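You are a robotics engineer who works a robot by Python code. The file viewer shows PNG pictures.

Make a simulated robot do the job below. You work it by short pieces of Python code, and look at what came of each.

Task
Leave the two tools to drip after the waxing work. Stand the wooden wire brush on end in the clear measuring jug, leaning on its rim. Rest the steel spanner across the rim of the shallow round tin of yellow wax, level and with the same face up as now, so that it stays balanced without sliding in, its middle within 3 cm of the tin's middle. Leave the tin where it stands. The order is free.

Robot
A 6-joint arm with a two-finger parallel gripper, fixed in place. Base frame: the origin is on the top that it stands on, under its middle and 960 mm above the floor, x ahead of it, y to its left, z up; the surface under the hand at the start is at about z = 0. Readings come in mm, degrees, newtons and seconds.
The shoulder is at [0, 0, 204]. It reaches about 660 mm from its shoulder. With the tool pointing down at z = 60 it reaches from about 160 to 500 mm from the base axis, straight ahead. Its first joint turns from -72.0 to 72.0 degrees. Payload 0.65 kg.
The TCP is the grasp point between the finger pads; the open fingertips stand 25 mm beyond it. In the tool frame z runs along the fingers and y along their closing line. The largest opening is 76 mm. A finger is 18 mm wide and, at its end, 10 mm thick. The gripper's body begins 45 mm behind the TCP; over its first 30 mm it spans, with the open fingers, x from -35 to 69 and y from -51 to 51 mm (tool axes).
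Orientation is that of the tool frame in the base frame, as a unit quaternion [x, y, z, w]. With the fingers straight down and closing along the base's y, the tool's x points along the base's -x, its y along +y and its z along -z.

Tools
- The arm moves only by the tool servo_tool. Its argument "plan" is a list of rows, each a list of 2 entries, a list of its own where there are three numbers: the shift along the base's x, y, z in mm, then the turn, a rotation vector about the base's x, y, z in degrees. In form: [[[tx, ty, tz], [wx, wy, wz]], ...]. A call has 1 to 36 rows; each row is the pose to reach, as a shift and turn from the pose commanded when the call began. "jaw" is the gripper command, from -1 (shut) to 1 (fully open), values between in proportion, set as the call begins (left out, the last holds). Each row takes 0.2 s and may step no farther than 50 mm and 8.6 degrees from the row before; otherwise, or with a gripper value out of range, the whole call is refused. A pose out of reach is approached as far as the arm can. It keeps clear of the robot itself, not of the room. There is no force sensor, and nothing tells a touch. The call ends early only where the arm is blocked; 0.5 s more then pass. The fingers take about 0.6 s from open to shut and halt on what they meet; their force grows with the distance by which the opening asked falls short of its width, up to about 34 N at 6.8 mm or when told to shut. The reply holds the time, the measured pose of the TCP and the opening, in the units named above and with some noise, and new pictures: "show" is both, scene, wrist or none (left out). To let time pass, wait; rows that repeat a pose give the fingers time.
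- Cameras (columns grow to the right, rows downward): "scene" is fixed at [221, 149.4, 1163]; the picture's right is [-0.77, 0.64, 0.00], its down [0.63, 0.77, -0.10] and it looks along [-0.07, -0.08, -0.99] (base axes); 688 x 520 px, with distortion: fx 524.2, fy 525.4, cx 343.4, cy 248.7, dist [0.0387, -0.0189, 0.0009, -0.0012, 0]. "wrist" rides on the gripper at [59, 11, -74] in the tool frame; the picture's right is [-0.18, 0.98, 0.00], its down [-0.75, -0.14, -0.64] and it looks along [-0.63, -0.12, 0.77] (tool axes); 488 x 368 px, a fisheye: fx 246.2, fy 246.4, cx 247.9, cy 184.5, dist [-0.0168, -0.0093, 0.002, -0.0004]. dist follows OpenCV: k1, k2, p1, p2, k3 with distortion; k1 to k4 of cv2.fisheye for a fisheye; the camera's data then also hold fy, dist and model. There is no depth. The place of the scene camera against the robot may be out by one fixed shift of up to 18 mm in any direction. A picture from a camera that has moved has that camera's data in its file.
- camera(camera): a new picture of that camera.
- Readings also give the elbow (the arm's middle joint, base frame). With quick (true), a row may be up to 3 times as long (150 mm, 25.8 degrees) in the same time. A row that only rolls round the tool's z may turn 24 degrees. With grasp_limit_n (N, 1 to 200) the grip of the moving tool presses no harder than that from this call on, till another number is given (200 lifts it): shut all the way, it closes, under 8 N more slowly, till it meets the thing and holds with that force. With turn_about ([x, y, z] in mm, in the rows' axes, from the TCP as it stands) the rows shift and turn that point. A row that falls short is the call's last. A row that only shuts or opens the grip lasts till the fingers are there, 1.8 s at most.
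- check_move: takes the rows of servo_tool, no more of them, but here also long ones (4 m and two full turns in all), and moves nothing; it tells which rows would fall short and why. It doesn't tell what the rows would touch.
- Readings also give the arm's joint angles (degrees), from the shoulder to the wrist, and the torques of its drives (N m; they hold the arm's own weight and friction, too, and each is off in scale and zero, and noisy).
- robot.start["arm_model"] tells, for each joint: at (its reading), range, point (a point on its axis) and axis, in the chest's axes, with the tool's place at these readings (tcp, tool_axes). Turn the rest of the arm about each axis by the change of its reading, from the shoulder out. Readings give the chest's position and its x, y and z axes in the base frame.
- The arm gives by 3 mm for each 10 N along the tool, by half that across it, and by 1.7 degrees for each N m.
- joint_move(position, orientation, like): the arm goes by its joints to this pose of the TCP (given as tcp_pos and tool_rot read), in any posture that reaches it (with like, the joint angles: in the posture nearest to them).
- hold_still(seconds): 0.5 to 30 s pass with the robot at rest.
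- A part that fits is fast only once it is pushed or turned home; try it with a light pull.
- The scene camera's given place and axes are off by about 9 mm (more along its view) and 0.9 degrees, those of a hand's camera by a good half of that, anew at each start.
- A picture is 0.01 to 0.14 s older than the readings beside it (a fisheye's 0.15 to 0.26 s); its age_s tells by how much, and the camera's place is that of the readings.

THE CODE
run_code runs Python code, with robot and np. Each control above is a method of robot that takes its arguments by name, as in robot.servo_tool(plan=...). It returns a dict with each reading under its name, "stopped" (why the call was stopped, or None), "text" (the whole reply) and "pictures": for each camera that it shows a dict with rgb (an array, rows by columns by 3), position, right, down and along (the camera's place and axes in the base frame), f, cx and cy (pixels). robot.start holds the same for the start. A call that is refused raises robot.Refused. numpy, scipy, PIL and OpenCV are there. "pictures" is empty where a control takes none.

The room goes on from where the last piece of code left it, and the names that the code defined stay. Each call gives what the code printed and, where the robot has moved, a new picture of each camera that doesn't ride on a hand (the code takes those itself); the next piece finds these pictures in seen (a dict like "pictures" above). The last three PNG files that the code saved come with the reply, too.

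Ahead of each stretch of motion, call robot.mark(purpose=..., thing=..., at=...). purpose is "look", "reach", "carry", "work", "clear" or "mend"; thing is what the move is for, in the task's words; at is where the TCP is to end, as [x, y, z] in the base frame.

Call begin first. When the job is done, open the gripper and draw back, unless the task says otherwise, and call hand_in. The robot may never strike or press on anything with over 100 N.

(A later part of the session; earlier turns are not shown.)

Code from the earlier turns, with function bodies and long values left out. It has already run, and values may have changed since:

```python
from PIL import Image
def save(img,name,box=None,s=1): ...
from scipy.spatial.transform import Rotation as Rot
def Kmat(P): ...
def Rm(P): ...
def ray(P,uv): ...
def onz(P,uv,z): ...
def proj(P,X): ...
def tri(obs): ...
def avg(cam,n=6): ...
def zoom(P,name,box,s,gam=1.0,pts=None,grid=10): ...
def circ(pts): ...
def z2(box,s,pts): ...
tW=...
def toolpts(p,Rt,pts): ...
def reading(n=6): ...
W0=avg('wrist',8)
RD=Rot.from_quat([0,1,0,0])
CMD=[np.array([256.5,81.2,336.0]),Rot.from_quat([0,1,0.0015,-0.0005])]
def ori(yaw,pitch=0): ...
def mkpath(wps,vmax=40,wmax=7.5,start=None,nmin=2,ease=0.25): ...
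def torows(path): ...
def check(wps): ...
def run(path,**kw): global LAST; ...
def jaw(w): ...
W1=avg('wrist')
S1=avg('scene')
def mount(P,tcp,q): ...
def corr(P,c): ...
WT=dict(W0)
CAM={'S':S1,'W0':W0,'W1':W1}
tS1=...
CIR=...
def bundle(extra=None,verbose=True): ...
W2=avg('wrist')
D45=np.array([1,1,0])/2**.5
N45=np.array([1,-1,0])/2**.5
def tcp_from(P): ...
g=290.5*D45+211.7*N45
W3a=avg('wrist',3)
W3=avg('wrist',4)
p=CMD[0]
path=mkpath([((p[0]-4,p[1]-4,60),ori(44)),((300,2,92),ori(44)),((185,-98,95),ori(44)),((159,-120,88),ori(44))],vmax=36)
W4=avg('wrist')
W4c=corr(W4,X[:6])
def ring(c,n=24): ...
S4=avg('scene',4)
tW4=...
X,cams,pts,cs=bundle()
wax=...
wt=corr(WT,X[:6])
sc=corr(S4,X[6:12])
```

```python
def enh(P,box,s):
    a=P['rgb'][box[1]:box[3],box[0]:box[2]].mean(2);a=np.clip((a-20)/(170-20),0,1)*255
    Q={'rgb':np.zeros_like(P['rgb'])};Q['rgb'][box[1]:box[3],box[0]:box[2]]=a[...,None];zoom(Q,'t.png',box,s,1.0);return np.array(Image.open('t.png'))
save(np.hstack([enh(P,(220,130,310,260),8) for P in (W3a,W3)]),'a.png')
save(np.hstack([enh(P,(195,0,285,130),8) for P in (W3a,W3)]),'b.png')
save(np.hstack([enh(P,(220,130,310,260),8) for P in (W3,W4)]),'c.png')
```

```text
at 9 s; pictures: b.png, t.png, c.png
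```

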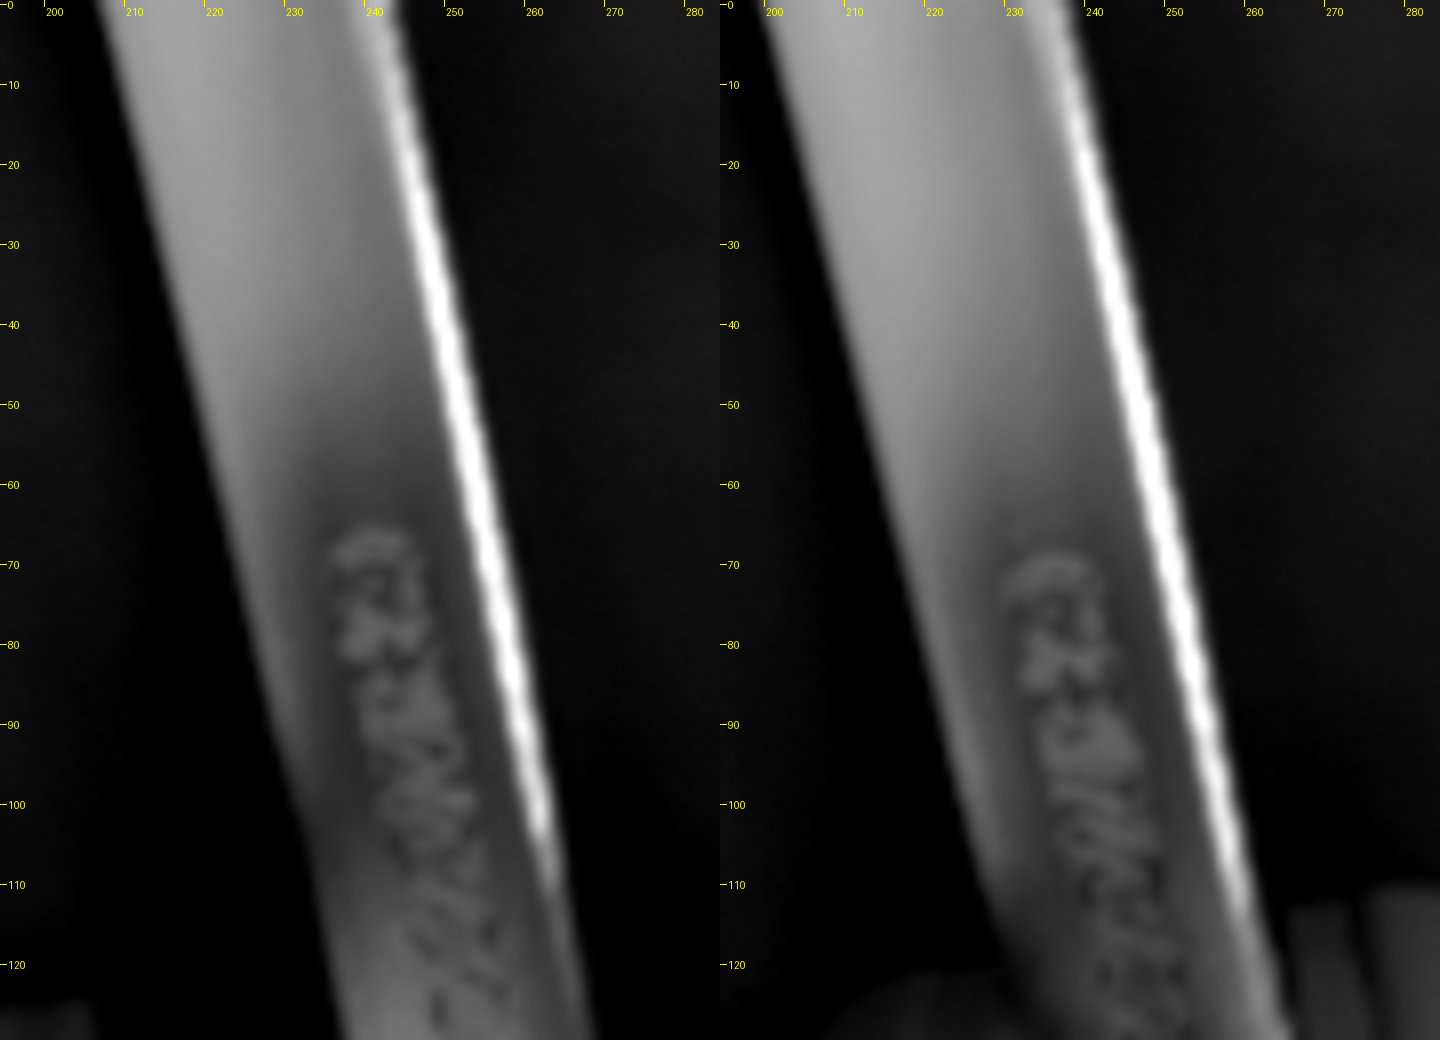

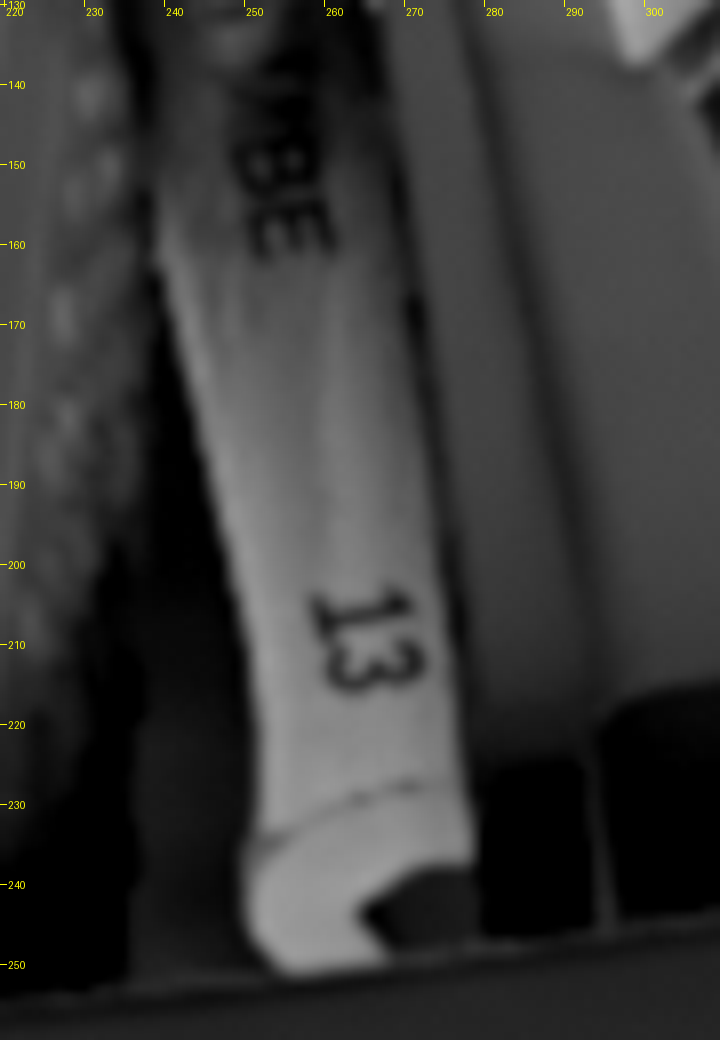

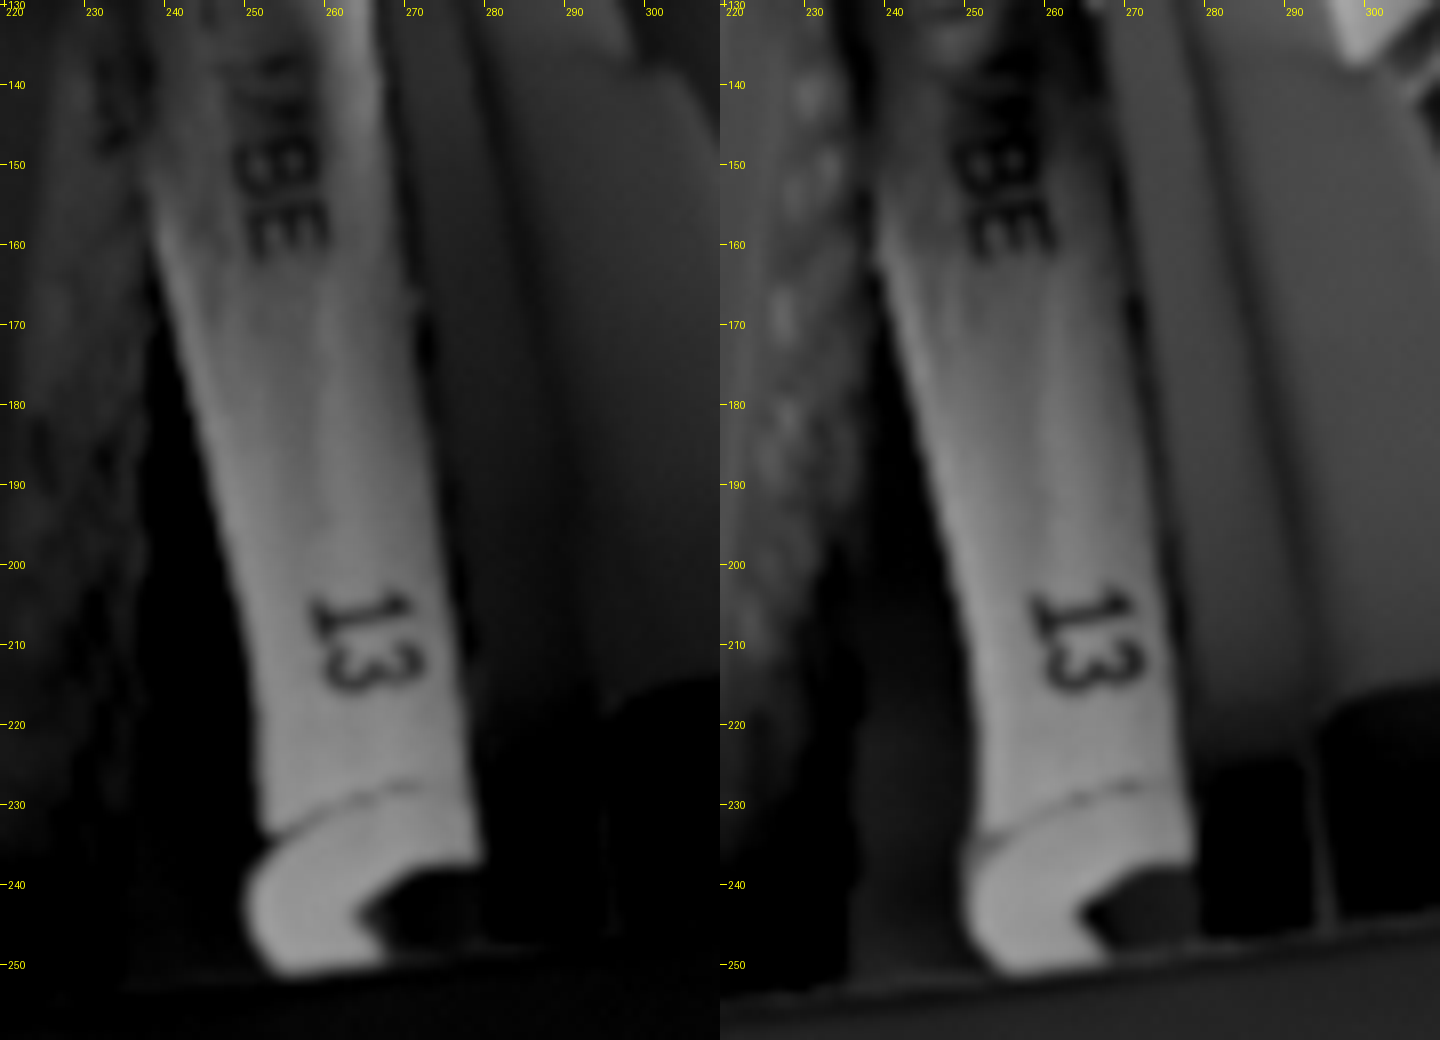

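```python
def settled(n=6):
    global LAST
    r=robot.hold_still(seconds=0.5);LAST=r
    P=avg('wrist',n);P['r']=r;print('settled',r['time_s'],r['tcp_pos'],tcp_from(P)[0],r['width']);return P
W5=settled()
print(np.abs(W5['rgb']-W4['rgb']).mean())
zoom(W5,'a.png',(140,0,350,170),6,0.8,tW4,20)
```

```text
settled 9.8 [159.4, -120.5, 87.0] [ 159.1 -120.    88.7] 12.6
2.9700854938821575
at 10 s; pictures: scene, a.png
```

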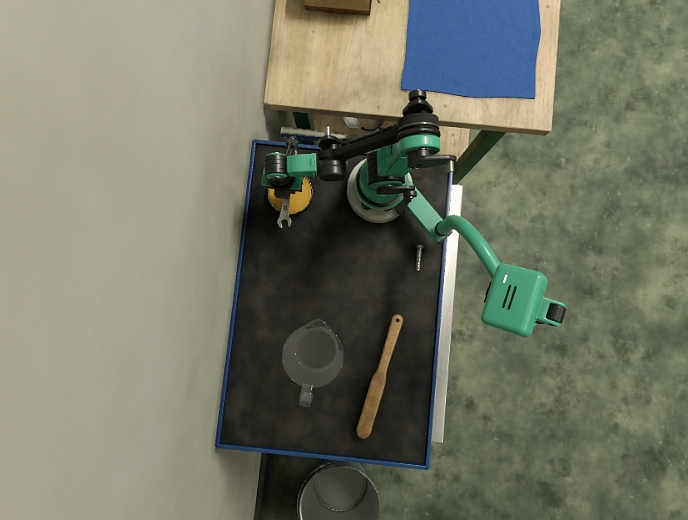

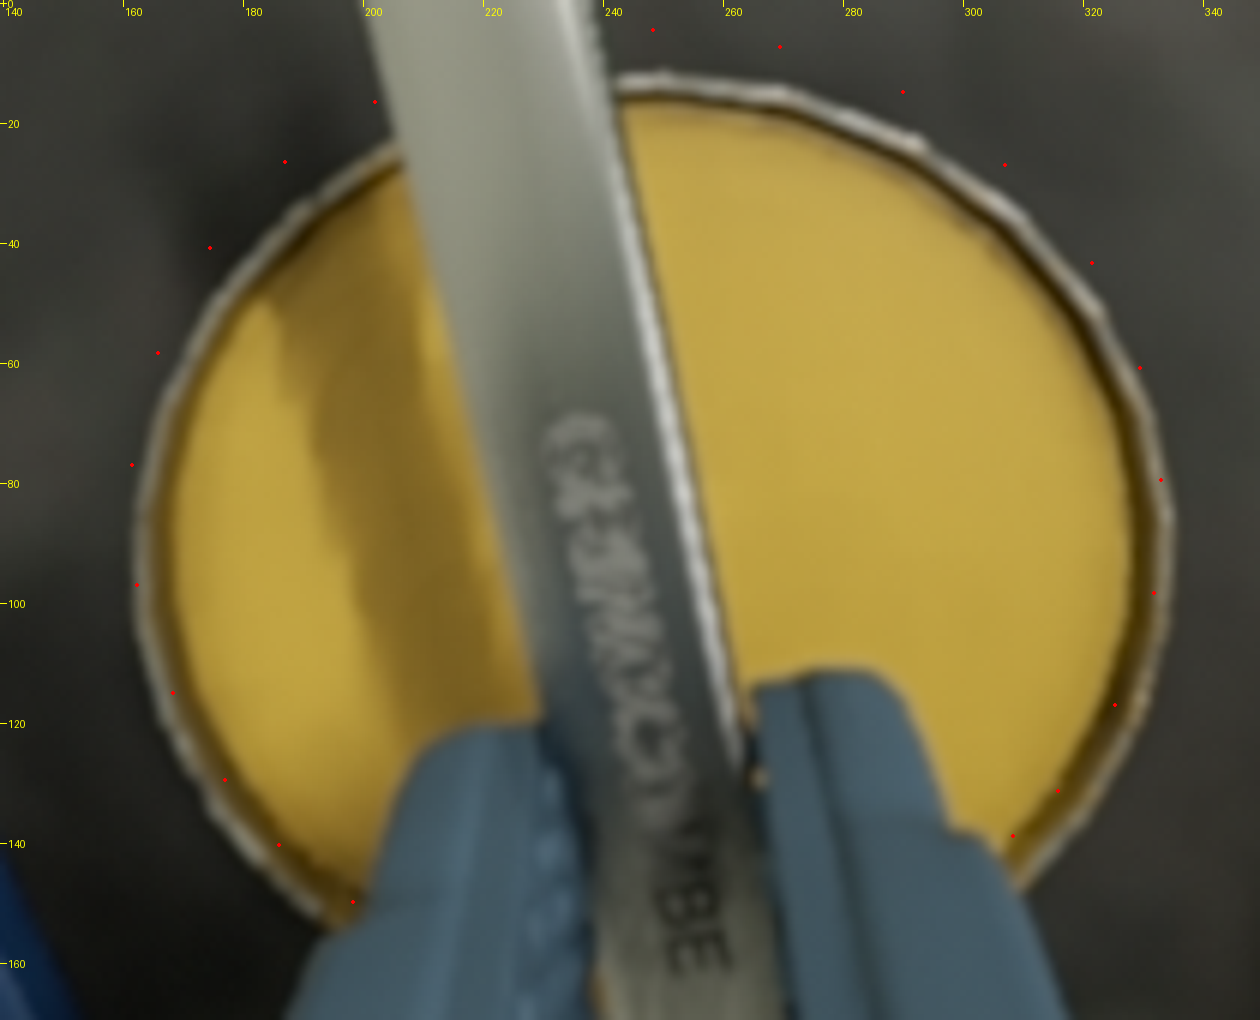

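```python
del CAM['W4'];CAM['W5']=W5
tW5=z2((140,0),6,[(395,146),(300,212),(225,290),(170,385),(143,490),(140,580),(160,685),(180,742),(218,812),(262,864),(315,912),(660,79),(785,94),(915,142),(1015,215),(1095,305),(1145,410),(1167,520),(1160,620),(1140,705),(1085,810),(1025,882)])
CIR['tin']=[('S',tS1),('W0',tW),('W5',tW5)]
def lag(P,d):Q=dict(P);Q['position']=P['position']+np.array(d);return Q
CAM['W1']=lag(W1,np.array([-.44,.14,.88])*4);CAM['W2']=lag(W2,(0,0,2.5))
X,cams,pts,cs=bundle()
for z in (20,23,26,29):print(z,circ(onz(cams['W5'],tW5,z)),circ(onz(cams['S'],tS1,z)),circ(onz(cams['W0'],tW,z)))
```

```text
cost 57.30791447730648 235
wrist [-1.6  2.6 13.4 -0.5  0.1  0.4] scene [-0.9 -6.6 -0.8 -0.2 -0.2 -0.3] fing [ 8.  25.4  0.2]
throat [402.2 103.8   6.1] [[-0.6, 0.4], [0.5, 0.5], [-0.8, -0.6], [0.6, -0.1]]
tipA [404.4 121.2   5.7] [[-0.8, 0.2], [0.5, 0.6], [-0.4, -0.5], [0.5, -0.2]]
tipB [417.5 113.5   6.3] [[-0.1, 0.2], [0.4, 0.2], [-0.2, -0.4], [0.1, -0.0]]
ring [299.9   2.3   6.8] [[0.4, 0.2], [-0.0, -0.3]]
hole [156.5 243.7  41.1] [[0.0, -0.0], [-0.0, 0.0]]
cA [ 148.8 -265.     5.5] [[0.1, 0.3], [-0.4, 0.1]]
cB [303.1 524.    5.8] [[-1.3, 0.7], [1.3, -0.2], [0.1, -2.4]]
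cC [620.  205.7   5.4] [[-0.1, -0.4], [0.4, 0.3]]
tin [ 159.9 -120.5   23.4   49.4]
jr0 [264.9 130.  142.6  59.8]
jb0 [265.3 129.8   3.4  48.2]
jr1 [314.9 170.9 142.6  59.8]
jb1 [314.8 170.6   0.7  50.5]
[[-0.3, -0.4], [-0.5, -1.2], [0.5, -0.5], [0.4, -0.1], [-0.2, 3.3], [-1.0, 0.6]]
20 (array([ 160.9, -119.8]), np.float64(50.740785674680474), np.float64(0.1698074635143131)) (array([ 159.4, -121.5]), np.float64(49.09735506929856), np.float64(0.590100675332405)) (array([ 159.8, -122.2]), np.float64(50.38173981574982), np.float64(0.2579835685583791))
23 (array([ 160. , -120.5]), np.float64(49.60555815667111), np.float64(0.16600834801419329)) (array([ 159.5, -120.8]), np.float64(48.96866050233304), np.float64(0.5885538964729218)) (array([ 160.2, -120.5]), np.float64(49.98561885120759), np.float64(0.2559552007333118))
26 (array([ 159. , -121.1]), np.float64(48.47033063866183), np.float64(0.16220923251407532)) (array([ 159.7, -120.1]), np.float64(48.839965935367196), np.float64(0.5870071176134335)) (array([ 160.6, -118.9]), np.float64(49.589497886665114), np.float64(0.2539268329082396))
29 (array([ 158.1, -121.7]), np.float64(47.33510312065296), np.float64(0.15841011701395946)) (array([ 159.8, -119.4]), np.float64(48.71127136840138), np.float64(0.5854603387539385)) (array([ 160.9, -117.2]), np.float64(49.19337692212326), np.float64(0.2518984650831643))
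at 10 s; pictures: none, as the robot has not moved
```

```python
r=run(mkpath([((160,-120.4,46.8),ori(44))],vmax=12))
W6=settled()
W6c=corr(W6,X[:6])
zoom(W6,'a.png',(90,0,410,270),4,0.8,proj(W6c,ring(cs['tin'])),20)
print(LAST['joint torques'])
```

```text
5 rows t 11.3 tcp [160.7, -120.8, 47.9] err [ 0.7 -0.4  1.1] [0.1 0.  0. ] w 12.6 q [36.9, 8.7, 0.0, 159.4, 0.1, 90.1, -81.0] tq [0.12, -2.48, 0.04, -1.73, -0.14, -0.03, -0.01]
settled 11.8 [160.7, -120.8, 47.9] [ 160.4 -119.9   48.7] 12.6
[0.49, -3.27, 0.06, -2.27, -0.04, -0.03, -0.03]
at 12 s; pictures: scene, a.png
```

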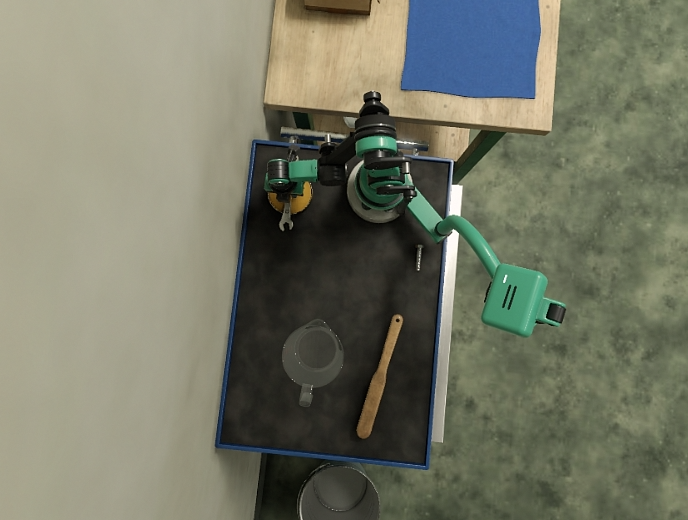

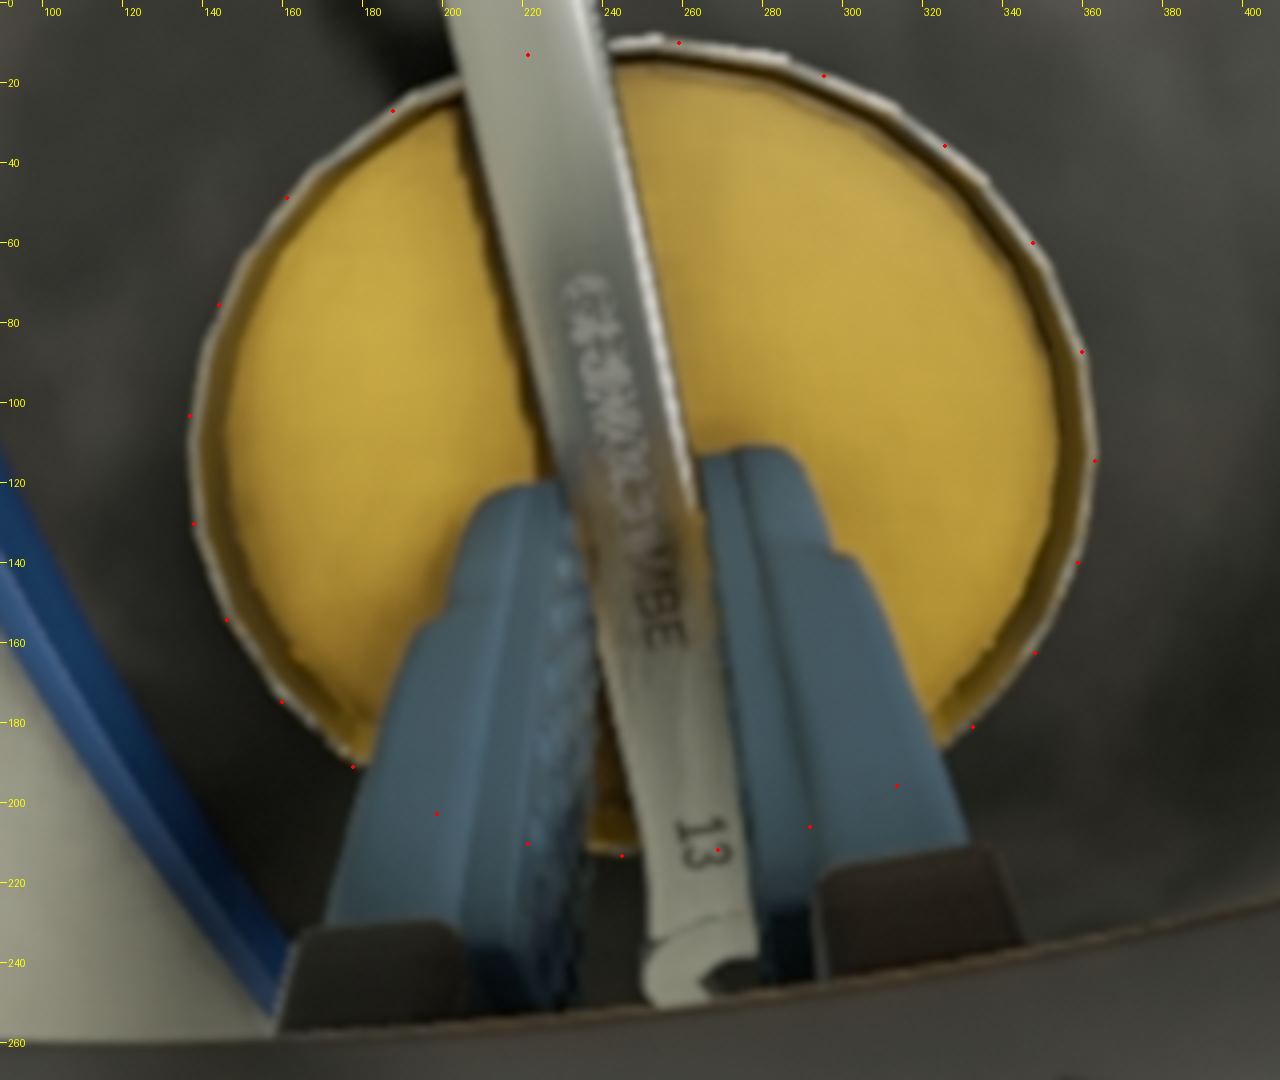

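```python
robot.mark(purpose='clear',thing='steel spanner',at=[165,-112,110])
r=run([(CMD[0],CMD[1])],jaw=jaw(34))
W7=avg('wrist',4)
zoom(W7,'a.png',(90,0,410,270),3,0.8,proj(corr(W7,X[:6]),ring(cs['tin'])),20)
def stretch(P,name,box,s,lo,hi,pts=None,grid=10):
    Q={'rgb':np.clip((P['rgb']-lo)/(hi-lo),0,1)*255};zoom(Q,name,box,s,1.0,pts,grid)
stretch(W1,'b.png',(385,50,488,240),7,30,130)
stretch(W0,'c.png',(345,0,440,110),10,5,90)
Sc=cams['S']
print(tri([(Sc,(361.8,438.2)),(cams['W0'],(418.5,98.3))]))
```

```text
1 rows t 12.3 tcp [161.7, -120.1, 47.1] err [1.7 0.3 0.3] [0.1 0.  0. ] w 33.7 q [36.9, 9.4, 0.0, 160.0, 0.1, 90.1, -80.9] tq [0.53, -2.82, 0.07, -2.08, -0.02, 0.01, -0.04]
(array([371.1, 384.1,  30.8]), [2.1150526370079845, 2.115052637007777])
at 12 s; pictures: scene, a.png, b.png, c.png
```

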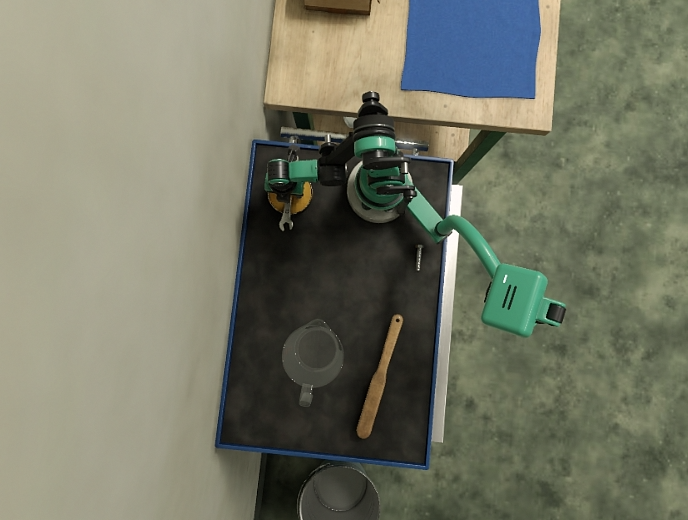

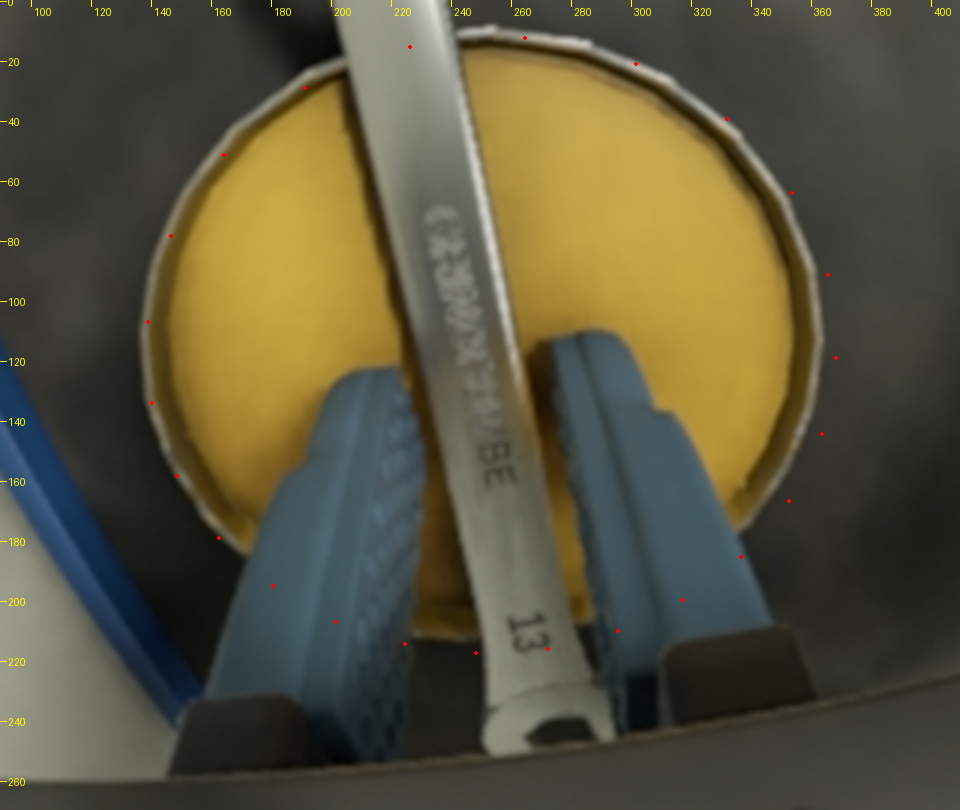

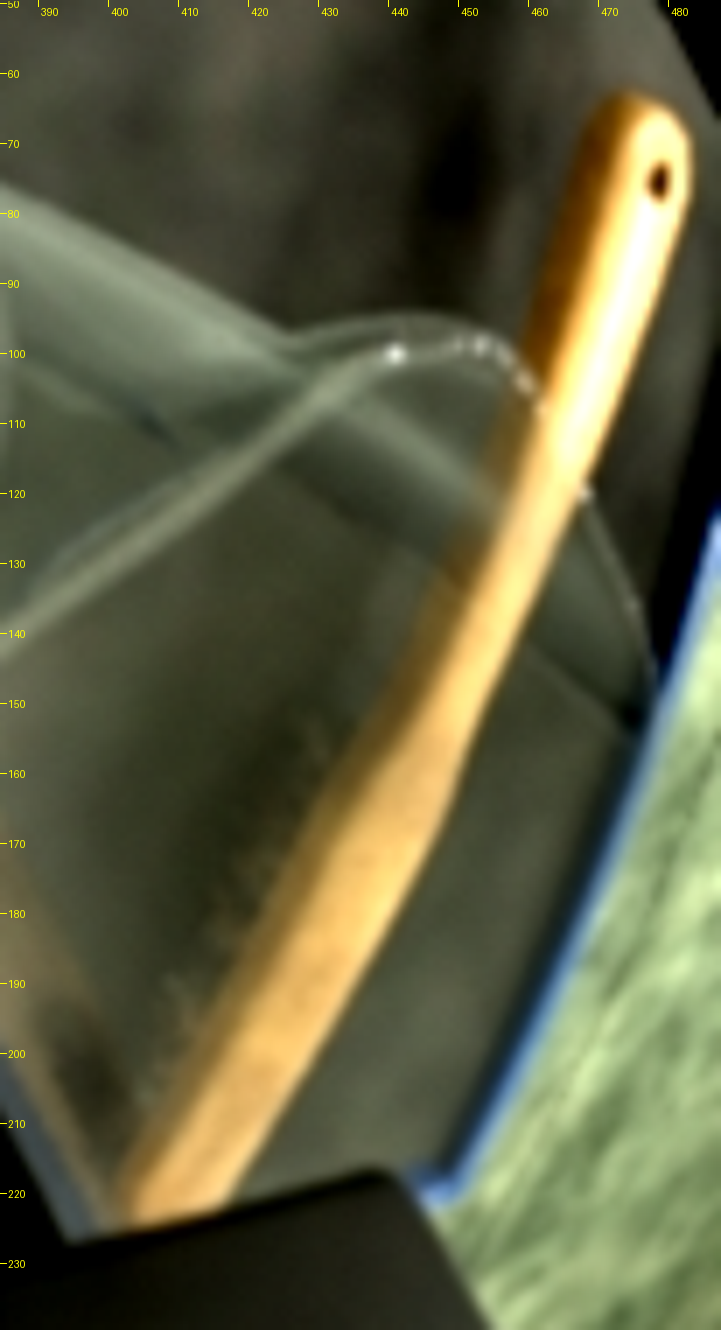

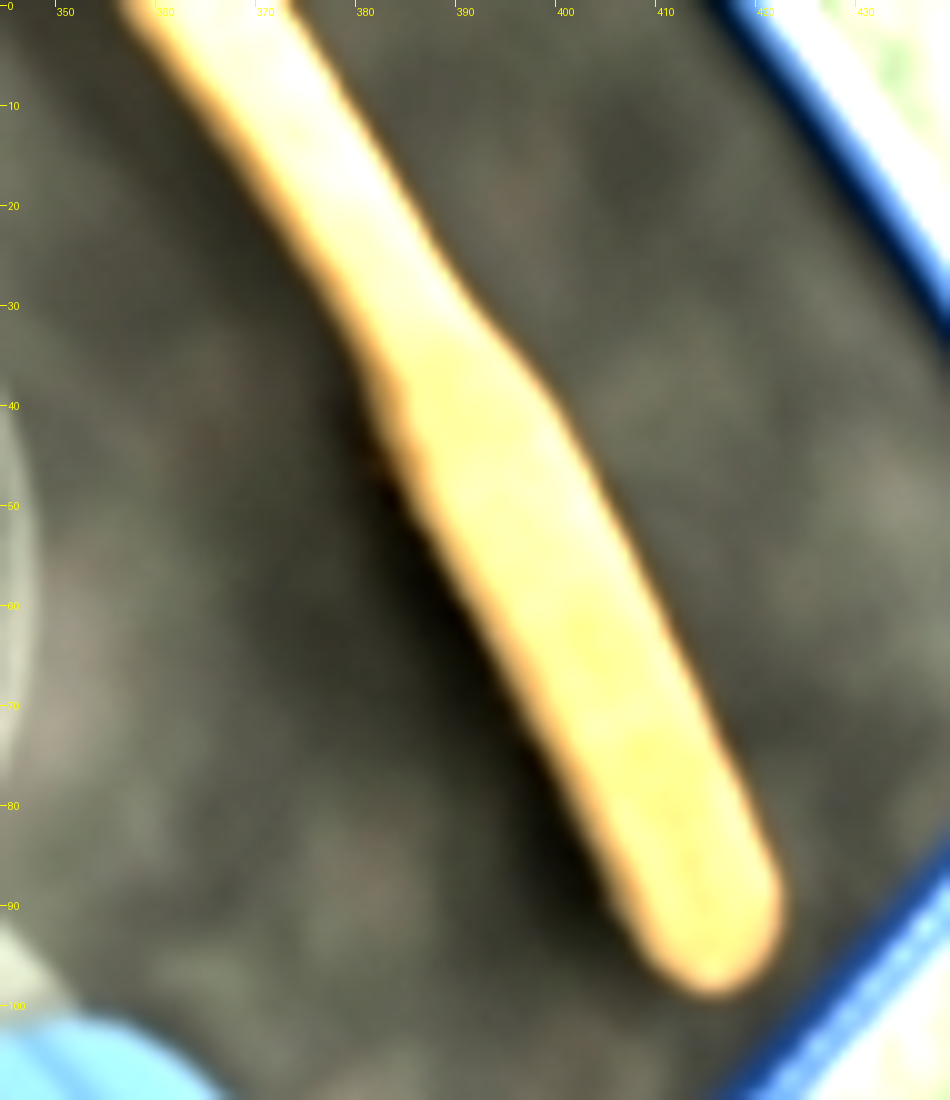

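```python
Sc=cams['S'];W1c=cams['W1']
H=pts['hole'];T=onz(Sc,(361.8,438.2),33)
U=(T-H);U[2]=0;U/=np.linalg.norm(U);V=np.array([-U[1],U[0],0]);print('az',np.degrees(np.arctan2(U[1],U[0])),T,(T-H)@U)
# outline from the scene
g=S1['rgb'][...,0]-S1['rgb'][...,2]*0.8
from scipy.ndimage import map_coordinates
for s in range(0,290,15):
    c=T-U*s;c[2]=36;ts=np.linspace(-25,25,201);uv=proj(Sc,c+ts[:,None]*V)
    val=map_coordinates(g,[uv[:,1],uv[:,0]],order=1);m=ts[val>(val.max()+val.min())/2]
    print(s,round(m.min(),1),round(m.max(),1),'w',round(m.max()-m.min(),1))
def onplane(P,uv,off):
    d=ray(P,uv);o=P['position'];t=(T@V+off-o@V)/(d@V);p=o+d*t[:,None];return np.c_[(T-p)@U,p[:,2]]
print('bottom edge',onplane(W1c,z2((385,50),7,[(575,160),(520,340),(445,570),(385,690)]),-10),onplane(W1c,z2((385,50),7,[(325,790),(215,995),(110,1190)]),-15))
print('top edge',onplane(W1c,z2((385,50),7,[(612,170),(550,380),(470,600),(420,705)]),-10),onplane(W1c,z2((385,50),7,[(350,810),(245,1000),(135,1205)]),-15))
print('bristle',onplane(W1c,z2((385,50),7,[(310,715),(270,790),(210,900),(165,985),(130,1080)]),-11))
S5=avg('scene');zoom(S5,'a.png',(270,305,360,415),10,0.7)
print(robot.start['arm_model'])
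```

```text
az 33.57298269829168 [368.9 384.7  33. ] 254.95734973167654
0 -7.0 4.8 w 11.8
15 -16.0 13.0 w 29.0
30 -16.2 13.2 w 29.5
45 -16.2 13.2 w 29.5
60 -16.0 13.8 w 29.8
75 -16.5 13.5 w 30.0
90 -15.8 13.8 w 29.5
105 -15.5 14.0 w 29.5
120 -15.5 13.5 w 29.0
135 -12.2 11.2 w 23.5
150 -9.8 8.8 w 18.5
165 -9.5 9.0 w 18.5
180 -9.2 9.5 w 18.8
195 -10.0 10.2 w 20.2
210 -10.2 10.8 w 21.0
225 -10.2 11.2 w 21.5
240 -10.5 12.0 w 22.5
255 -10.8 12.5 w 23.2
270 -4.8 25.0 w 29.8
285 -1.2 25.0 w 26.2
bottom edge [[250.7  28.6]
 [215.7  27.5]
 [170.1  28.8]
 [142.6  26.2]] [[119.7  26.7]
 [ 66.3  24.7]
 [  9.3  26.2]]
top edge [[252.5  37.7]
 [212.7  37.3]
 [169.1  37.4]
 [145.9  36.1]] [[121.2  35. ]
 [ 72.4  33. ]
 [ 14.3  35.4]]
bristle [[126.4  10.9]
 [107.    9.1]
 [ 76.9   6.8]
 [ 52.6   6.1]
 [ 28.2  10.5]]
{'at': [-17.41, -1.52, 0.0, 60.54, 0.13, 89.93, 17.37], 'range': [[-69.0, 69.0], [-52.0, 84.0], [0.0, 0.0], [28.0, 167.0], [-164.0, 164.0], [-115.0, 115.0], [-172.0, 172.0]], 'point': [[0.0, 0.0, -104.0], [0.0, 0.0, 0.0], [-1.5, -0.5, 60.0], [-5.0, -1.6, 199.9], [161.1, 50.5, 298.3], [256.5, 80.5, 298.3], [256.6, 80.6, 239.3]], 'axis': [[0.0, 0.0, -1.0], [0.0, 0.0, 0.0], [0.0, 0.0, 0.0], [0.0, 0.0, 0.0], [0.9542, 0.2992, 0.0], [-0.2992, 0.9542, 0.0023], [0.0005, 0.0026, -1.0]], 'slides': [False, False, False, False, False, False, False], 'tcp': [256.6, 80.9, 132.3], 'tool_axes': [[-1.0, -0.0008, -0.0005], [-0.0008, 1.0, 0.0026], [0.0005, 0.0026, -1.0]]}
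at 12 s; pictures: a.png
```

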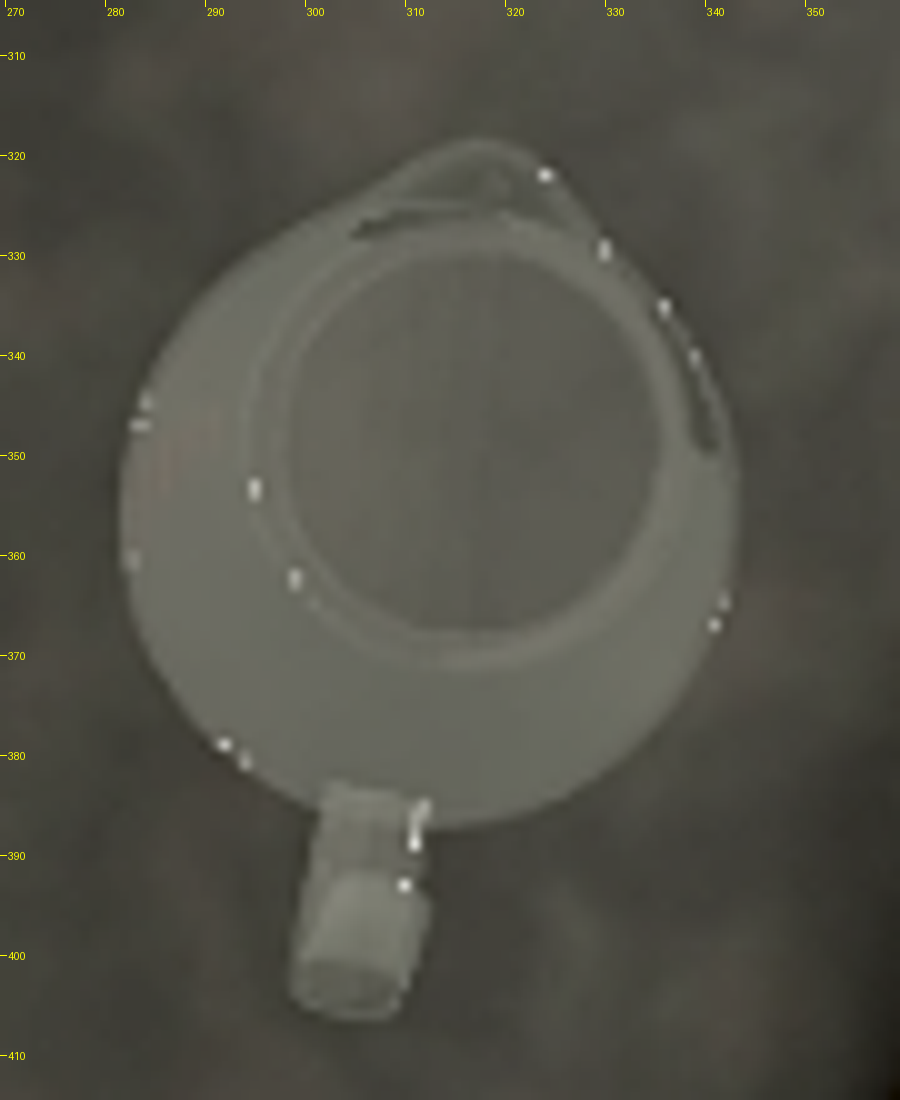

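```python
jrS2=z2((270,305),10,[(119,520),(135,415),(195,310),(280,240),(135,620),(200,725),(300,800),(450,829),(560,803),(660,728),(722,630),(742,510),(725,410),(680,320)])
jiS2=z2((270,305),10,[(475,255),(370,285),(305,355),(287,440),(310,535),(380,605),(475,632),(570,605),(640,530),(662,440),(640,350),(570,282)])
print(circ(onz(Sc,jrS2,142.6)),circ(onz(Sc,jiS2,3)))
J=np.array([330.,182.5,0])
TH=30;PS0=33.9
def Rb(psi,beta): return Rot.from_euler('z',psi,degrees=True)*Rot.from_euler('y',beta,degrees=True)
Tb=np.array([369.6,383.6,37.])       # tip of the brush's back
Gb=np.array([-190,0,-4.])            # grip point in the brush frame
zt=np.array([np.sin(np.radians(TH)),0,-np.cos(np.radians(TH))])
TCPb=Gb-8*zt
def pose(Tp,psi,beta): return (np.array(Tp,float)+Rb(psi,beta).apply(TCPb),ori(psi,TH-beta))
def injug(h,z,psi,lam): return pose(J+np.array([h*np.cos(np.radians(psi)),h*np.sin(np.radians(psi)),z]),psi,90+lam)
gp=pose(Tb,PS0,0);pre=(gp[0]-60*gp[1].apply([0,0,1]),gp[1]);print(gp[0],pre[0])
reach=[((165,-115,100),ori(44)),((222,10,150),ori(42)),((205,165,155),ori(38,15)),pre]
for psi in (130,135,140):
    print(psi)
    ws=reach+[gp,(gp[0]+[0,0,80],gp[1]),((230,280,280),ori(60,0)),((260,260,350),ori(100,-35)),injug(10,160,psi,5),injug(5,60,psi,10),injug(-14,5,psi,27)]
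    print([w[0] for w in ws[-3:]]);check(ws)
```

```text
(array([330.7, 184.5]), np.float64(59.56544030207769), np.float64(0.2911428864528024)) (array([329.6, 184.3]), np.float64(40.70233386755001), np.float64(0.3954246618919072))
[208.6 275.4  39.9] [183.7 258.7  91.9]
130
[array([310.8, 205.3, 353. ]), array([303.3, 214.3, 250.5]), array([280.7, 241.2, 176.5])]
would fall short: row 8, 9 (row 8: the arm can't take that pose from this posture; short by 46.0 mm and 31.0 degrees; another posture of the arm reaches the last pose)
135
[array([308.9, 203.6, 353. ]), array([300.6, 211.9, 250.5]), array([275.8, 236.7, 176.5])]
would fall short: row 8, 9 (row 8: the arm can't take that pose from this posture; short by 46.0 mm and 31.0 degrees; another posture of the arm reaches the last pose)
140
[array([307.2, 201.7, 353. ]), array([298.2, 209.2, 250.5]), array([271.3, 231.8, 176.5])]
would fall short: row 8, 9 (row 8: the arm can't take that pose from this posture; short by 46.0 mm and 31.0 degrees; another posture of the arm reaches the last pose)
at 12 s; pictures: scene
```

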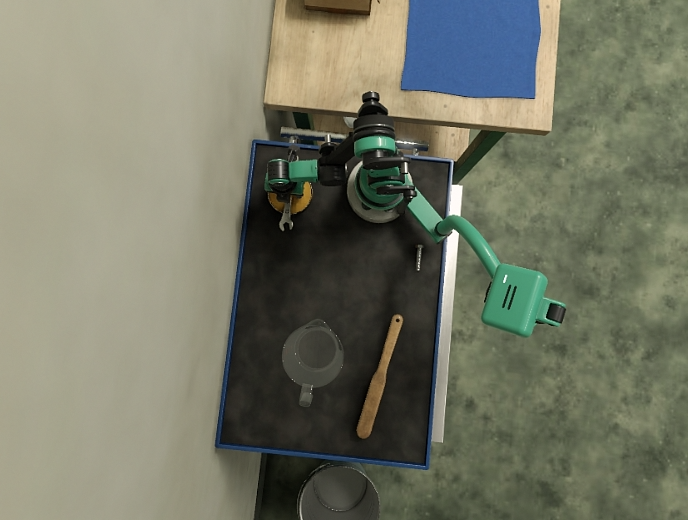

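```python
def ik(p,R):
    M=R.as_matrix();w=np.array(p,float)-166*M[:,2]-[-0.6,0,203.8];az=np.arctan2(w[1],w[0]);r=np.hypot(w[0],w[1])-100
    d=np.hypot(r,w[2]);ha=np.degrees(np.arccos(min(d/400,1)));dr=np.degrees(np.arctan2(r,w[2]))
    Ml=Rot.from_euler('z',-az).as_matrix()@M;z=Ml[:,2]
    bend=np.arccos(z[0]);roll=np.arctan2(z[1],-z[2])
    M0=(Rot.from_euler('x',roll)*Rot.from_euler('y',bend-np.pi/2)*RD).as_matrix()
    q7=Rot.from_matrix(M0.T@Ml).as_rotvec()[2]
    return np.array([-np.degrees(az),dr-ha,dr+ha,np.degrees(roll),np.degrees(bend),np.degrees(q7),d])
print(ik(*CMD),LAST['joint angles'])
for w in reach+[gp]:print(ik(*w))
for psi in (135,145):
  for a in ((10,160,psi,5),(10,160,psi,15),(5,110,psi,15),(5,60,psi,18),(-14,5,psi,27)):print(a,injug(*a)[0],ik(*injug(*a)))
for psi in (-95,-105):
  for a in ((10,160,psi,0),(10,160,psi,15),(5,110,psi,15),(5,60,psi,18),(-14,5,psi,27)):print(a,injug(*a)[0],ik(*injug(*a)))
```

```text
[ 36.9   9.5 160.3   0.   90.  -80.9 101.1] [36.9, 9.4, 0.0, 160.0, 0.1, 90.1, -80.9]
[ 34.8 -14.1 131.2   0.   90.  -78.8 119.1]
[ -2.6 -17.8 113.    0.   90.  -39.4 166.4]
[-38.9 -18.5 113.   -0.2  75.    0.9 164.3]
[-61.5   8.6 146.  -15.   63.7  31.1 145.2]
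[-58.5  31.9 161.7 -13.5  63.   27.9 169.8]
(10, 160, 135, 5) [308.9 203.6 353. ] [-56.8  21.5  80.4 -64.5 100.6 -85.  348.3]
(10, 160, 135, 15) [285.4 227.1 346.6] [-63.1  24.1  89.1 -74.3 107.5 -85.2 337.5]
(5, 110, 135, 15) [289.  223.5 296.6] [-62.4  25.3 103.  -74.3 106.8 -85.4 311.4]
(5, 60, 135, 18) [282.1 230.4 243.6] [-64.1  32.5 118.1 -77.3 108.6 -85.9 293.4]
(-14, 5, 135, 27) [275.8 236.7 176.5] [-65.8  49.9 137.5 -86.8 110.8 -88.9 288.7]
(10, 160, 145, 5) [305.6 199.6 353. ] [-57.4  11.8  83.2 -65.   92.2 -89.  324.7]
(10, 160, 145, 15) [278.4 218.7 346.6] [-64.6  12.7  92.7 -74.8  99.3 -87.5 306.6]
(5, 110, 145, 15) [282.5 215.8 296.6] [-63.8  14.9 106.7 -74.8  98.5 -87.7 278.5]
(5, 60, 145, 18) [274.5 221.4 243.6] [-65.7  22.9 123.3 -77.8 100.4 -87.8 256.1]
(-14, 5, 145, 27) [267.2 226.5 176.5] [-67.7  42.7 145.9 -86.9 102.7 -89.3 248.3]
(10, 160, -95, 0) [328.9 169.6 354. ] [ -4.8   6.   80.1  59.6  81.6  94.9 319.3]
(10, 160, -95, 15) [324.5 119.7 346.6] [  7.3   4.1  93.9  75.   92.3  89.4 283.2]
(5, 110, -95, 15) [324.9 124.7 296.6] [  6.4   6.8 108.3  75.   91.4  89.6 253.1]
(5, 60, -95, 18) [324.1 115.  243.6] [  8.6  15.4 126.4  78.   93.5  89.3 226.6]
(-14, 5, -95, 27) [323.3 106.1 176.5] [ 10.8  37.6 152.3  87.   95.8  89.7 215.9]
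(10, 160, -105, 0) [326.7 170.  354. ] [ -6.1  -1.6  80.4  58.2  71.8 100.9 301.9]
(10, 160, -105, 15) [313.7 121.6 346.6] [  7.   -7.1  93.6  74.9  82.2  92.1 255.1]
(5, 110, -105, 15) [315.  126.4 296.6] [  5.9  -4.  108.6  74.8  81.2  92.4 221.9]
(5, 60, -105, 18) [312.5 117.1 243.6] [  8.3   5.1 128.6  77.9  83.5  91.4 189.2]
(-14, 5, -105, 27) [310.2 108.4 176.5] [ 10.9  31.9 160.4  87.   85.9  90.2 173.8]
at 12 s; pictures: none, as the robot has not moved
```

```python
r=run(mkpath([((162,-118,95),ori(44))],vmax=30))
robot.mark(purpose='reach',thing='wooden wire brush',at=[float(x) for x in gp[0]])
path=mkpath([((195,-75,128),ori(43)),((222,15,150),ori(42,2)),((205,160,150),ori(38,16)),((186,240,112),ori(35,27)),pre],vmax=42)
print(np.array([ik(*w) for w in path]).round(0))
r=run(path,jaw=jaw(46))
W8=settled()
W8c=corr(W8,X[:6])
bp=np.array([Tb+Rb(PS0,0).apply(b) for b in [(0,0,0),(-120,15,0),(-120,-15,0),(-160,9.3,1),(-160,-9.3,1),(-190,9.7,2),(-190,-9.7,2),(-225,10.7,2),(-225,-10.7,2),(-255,0,3)]])
zoom(W8,'a.png',(0,0,488,368),2.5,0.7,proj(W8c,bp),20)
S6=avg('scene');zoom(S6,'b.png',(240,130,580,450),3.5,0.7,None,20)
```

```text
3 rows t 13.4 tcp [161.9, -116.2, 95.2] err [-0.1  1.8  0.2] [0.1 0.  0. ] w 33.7 q [36.1, -13.3, 0.0, 133.2, 0.0, 90.1, -80.1] tq [0.68, -1.75, 0.1, -3.15, 0.02, -0.02, -0.04]
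[[ 34. -14. 132.   0.  90. -78. 119.]
 [ 30. -16. 127.   0.  90. -74. 127.]
 [ 23. -18. 121.   0.  90. -67. 139.]
 [ 14. -20. 116.   0.  90. -57. 150.]
 [  4. -20. 113.   1.  89. -46. 160.]
 [ -5. -20. 112.   2.  87. -36. 162.]
 [-15. -22. 112.   3.  84. -26. 157.]
 [-25. -22. 112.   3.  79. -15. 154.]
 [-35. -21. 114.   1.  75.  -4. 155.]
 [-44. -17. 118.  -3.  71.   7. 154.]
 [-53.  -9. 128.  -7.  67.  19. 146.]
 [-58.  -1. 137. -12.  65.  26. 144.]
 [-61.   6. 144. -14.  64.  30. 145.]
 [-61.   9. 146. -15.  64.  31. 145.]]
14 rows t 16.6 tcp [182.7, 257.9, 91.1] err [-1.  -0.8 -0.8] [-0.  -0.2  0. ] w 45.4 q [-61.9, 9.1, 0.0, 146.7, -15.3, 63.7, 31.6] tq [0.74, -4.33, 0.02, -3.35, -0.03, -0.31, -0.06]
settled 17.1 [182.9, 257.7, 91.3] [183.3 259.5  91.4] 45.4
at 17 s; pictures: scene, a.png, b.png
```

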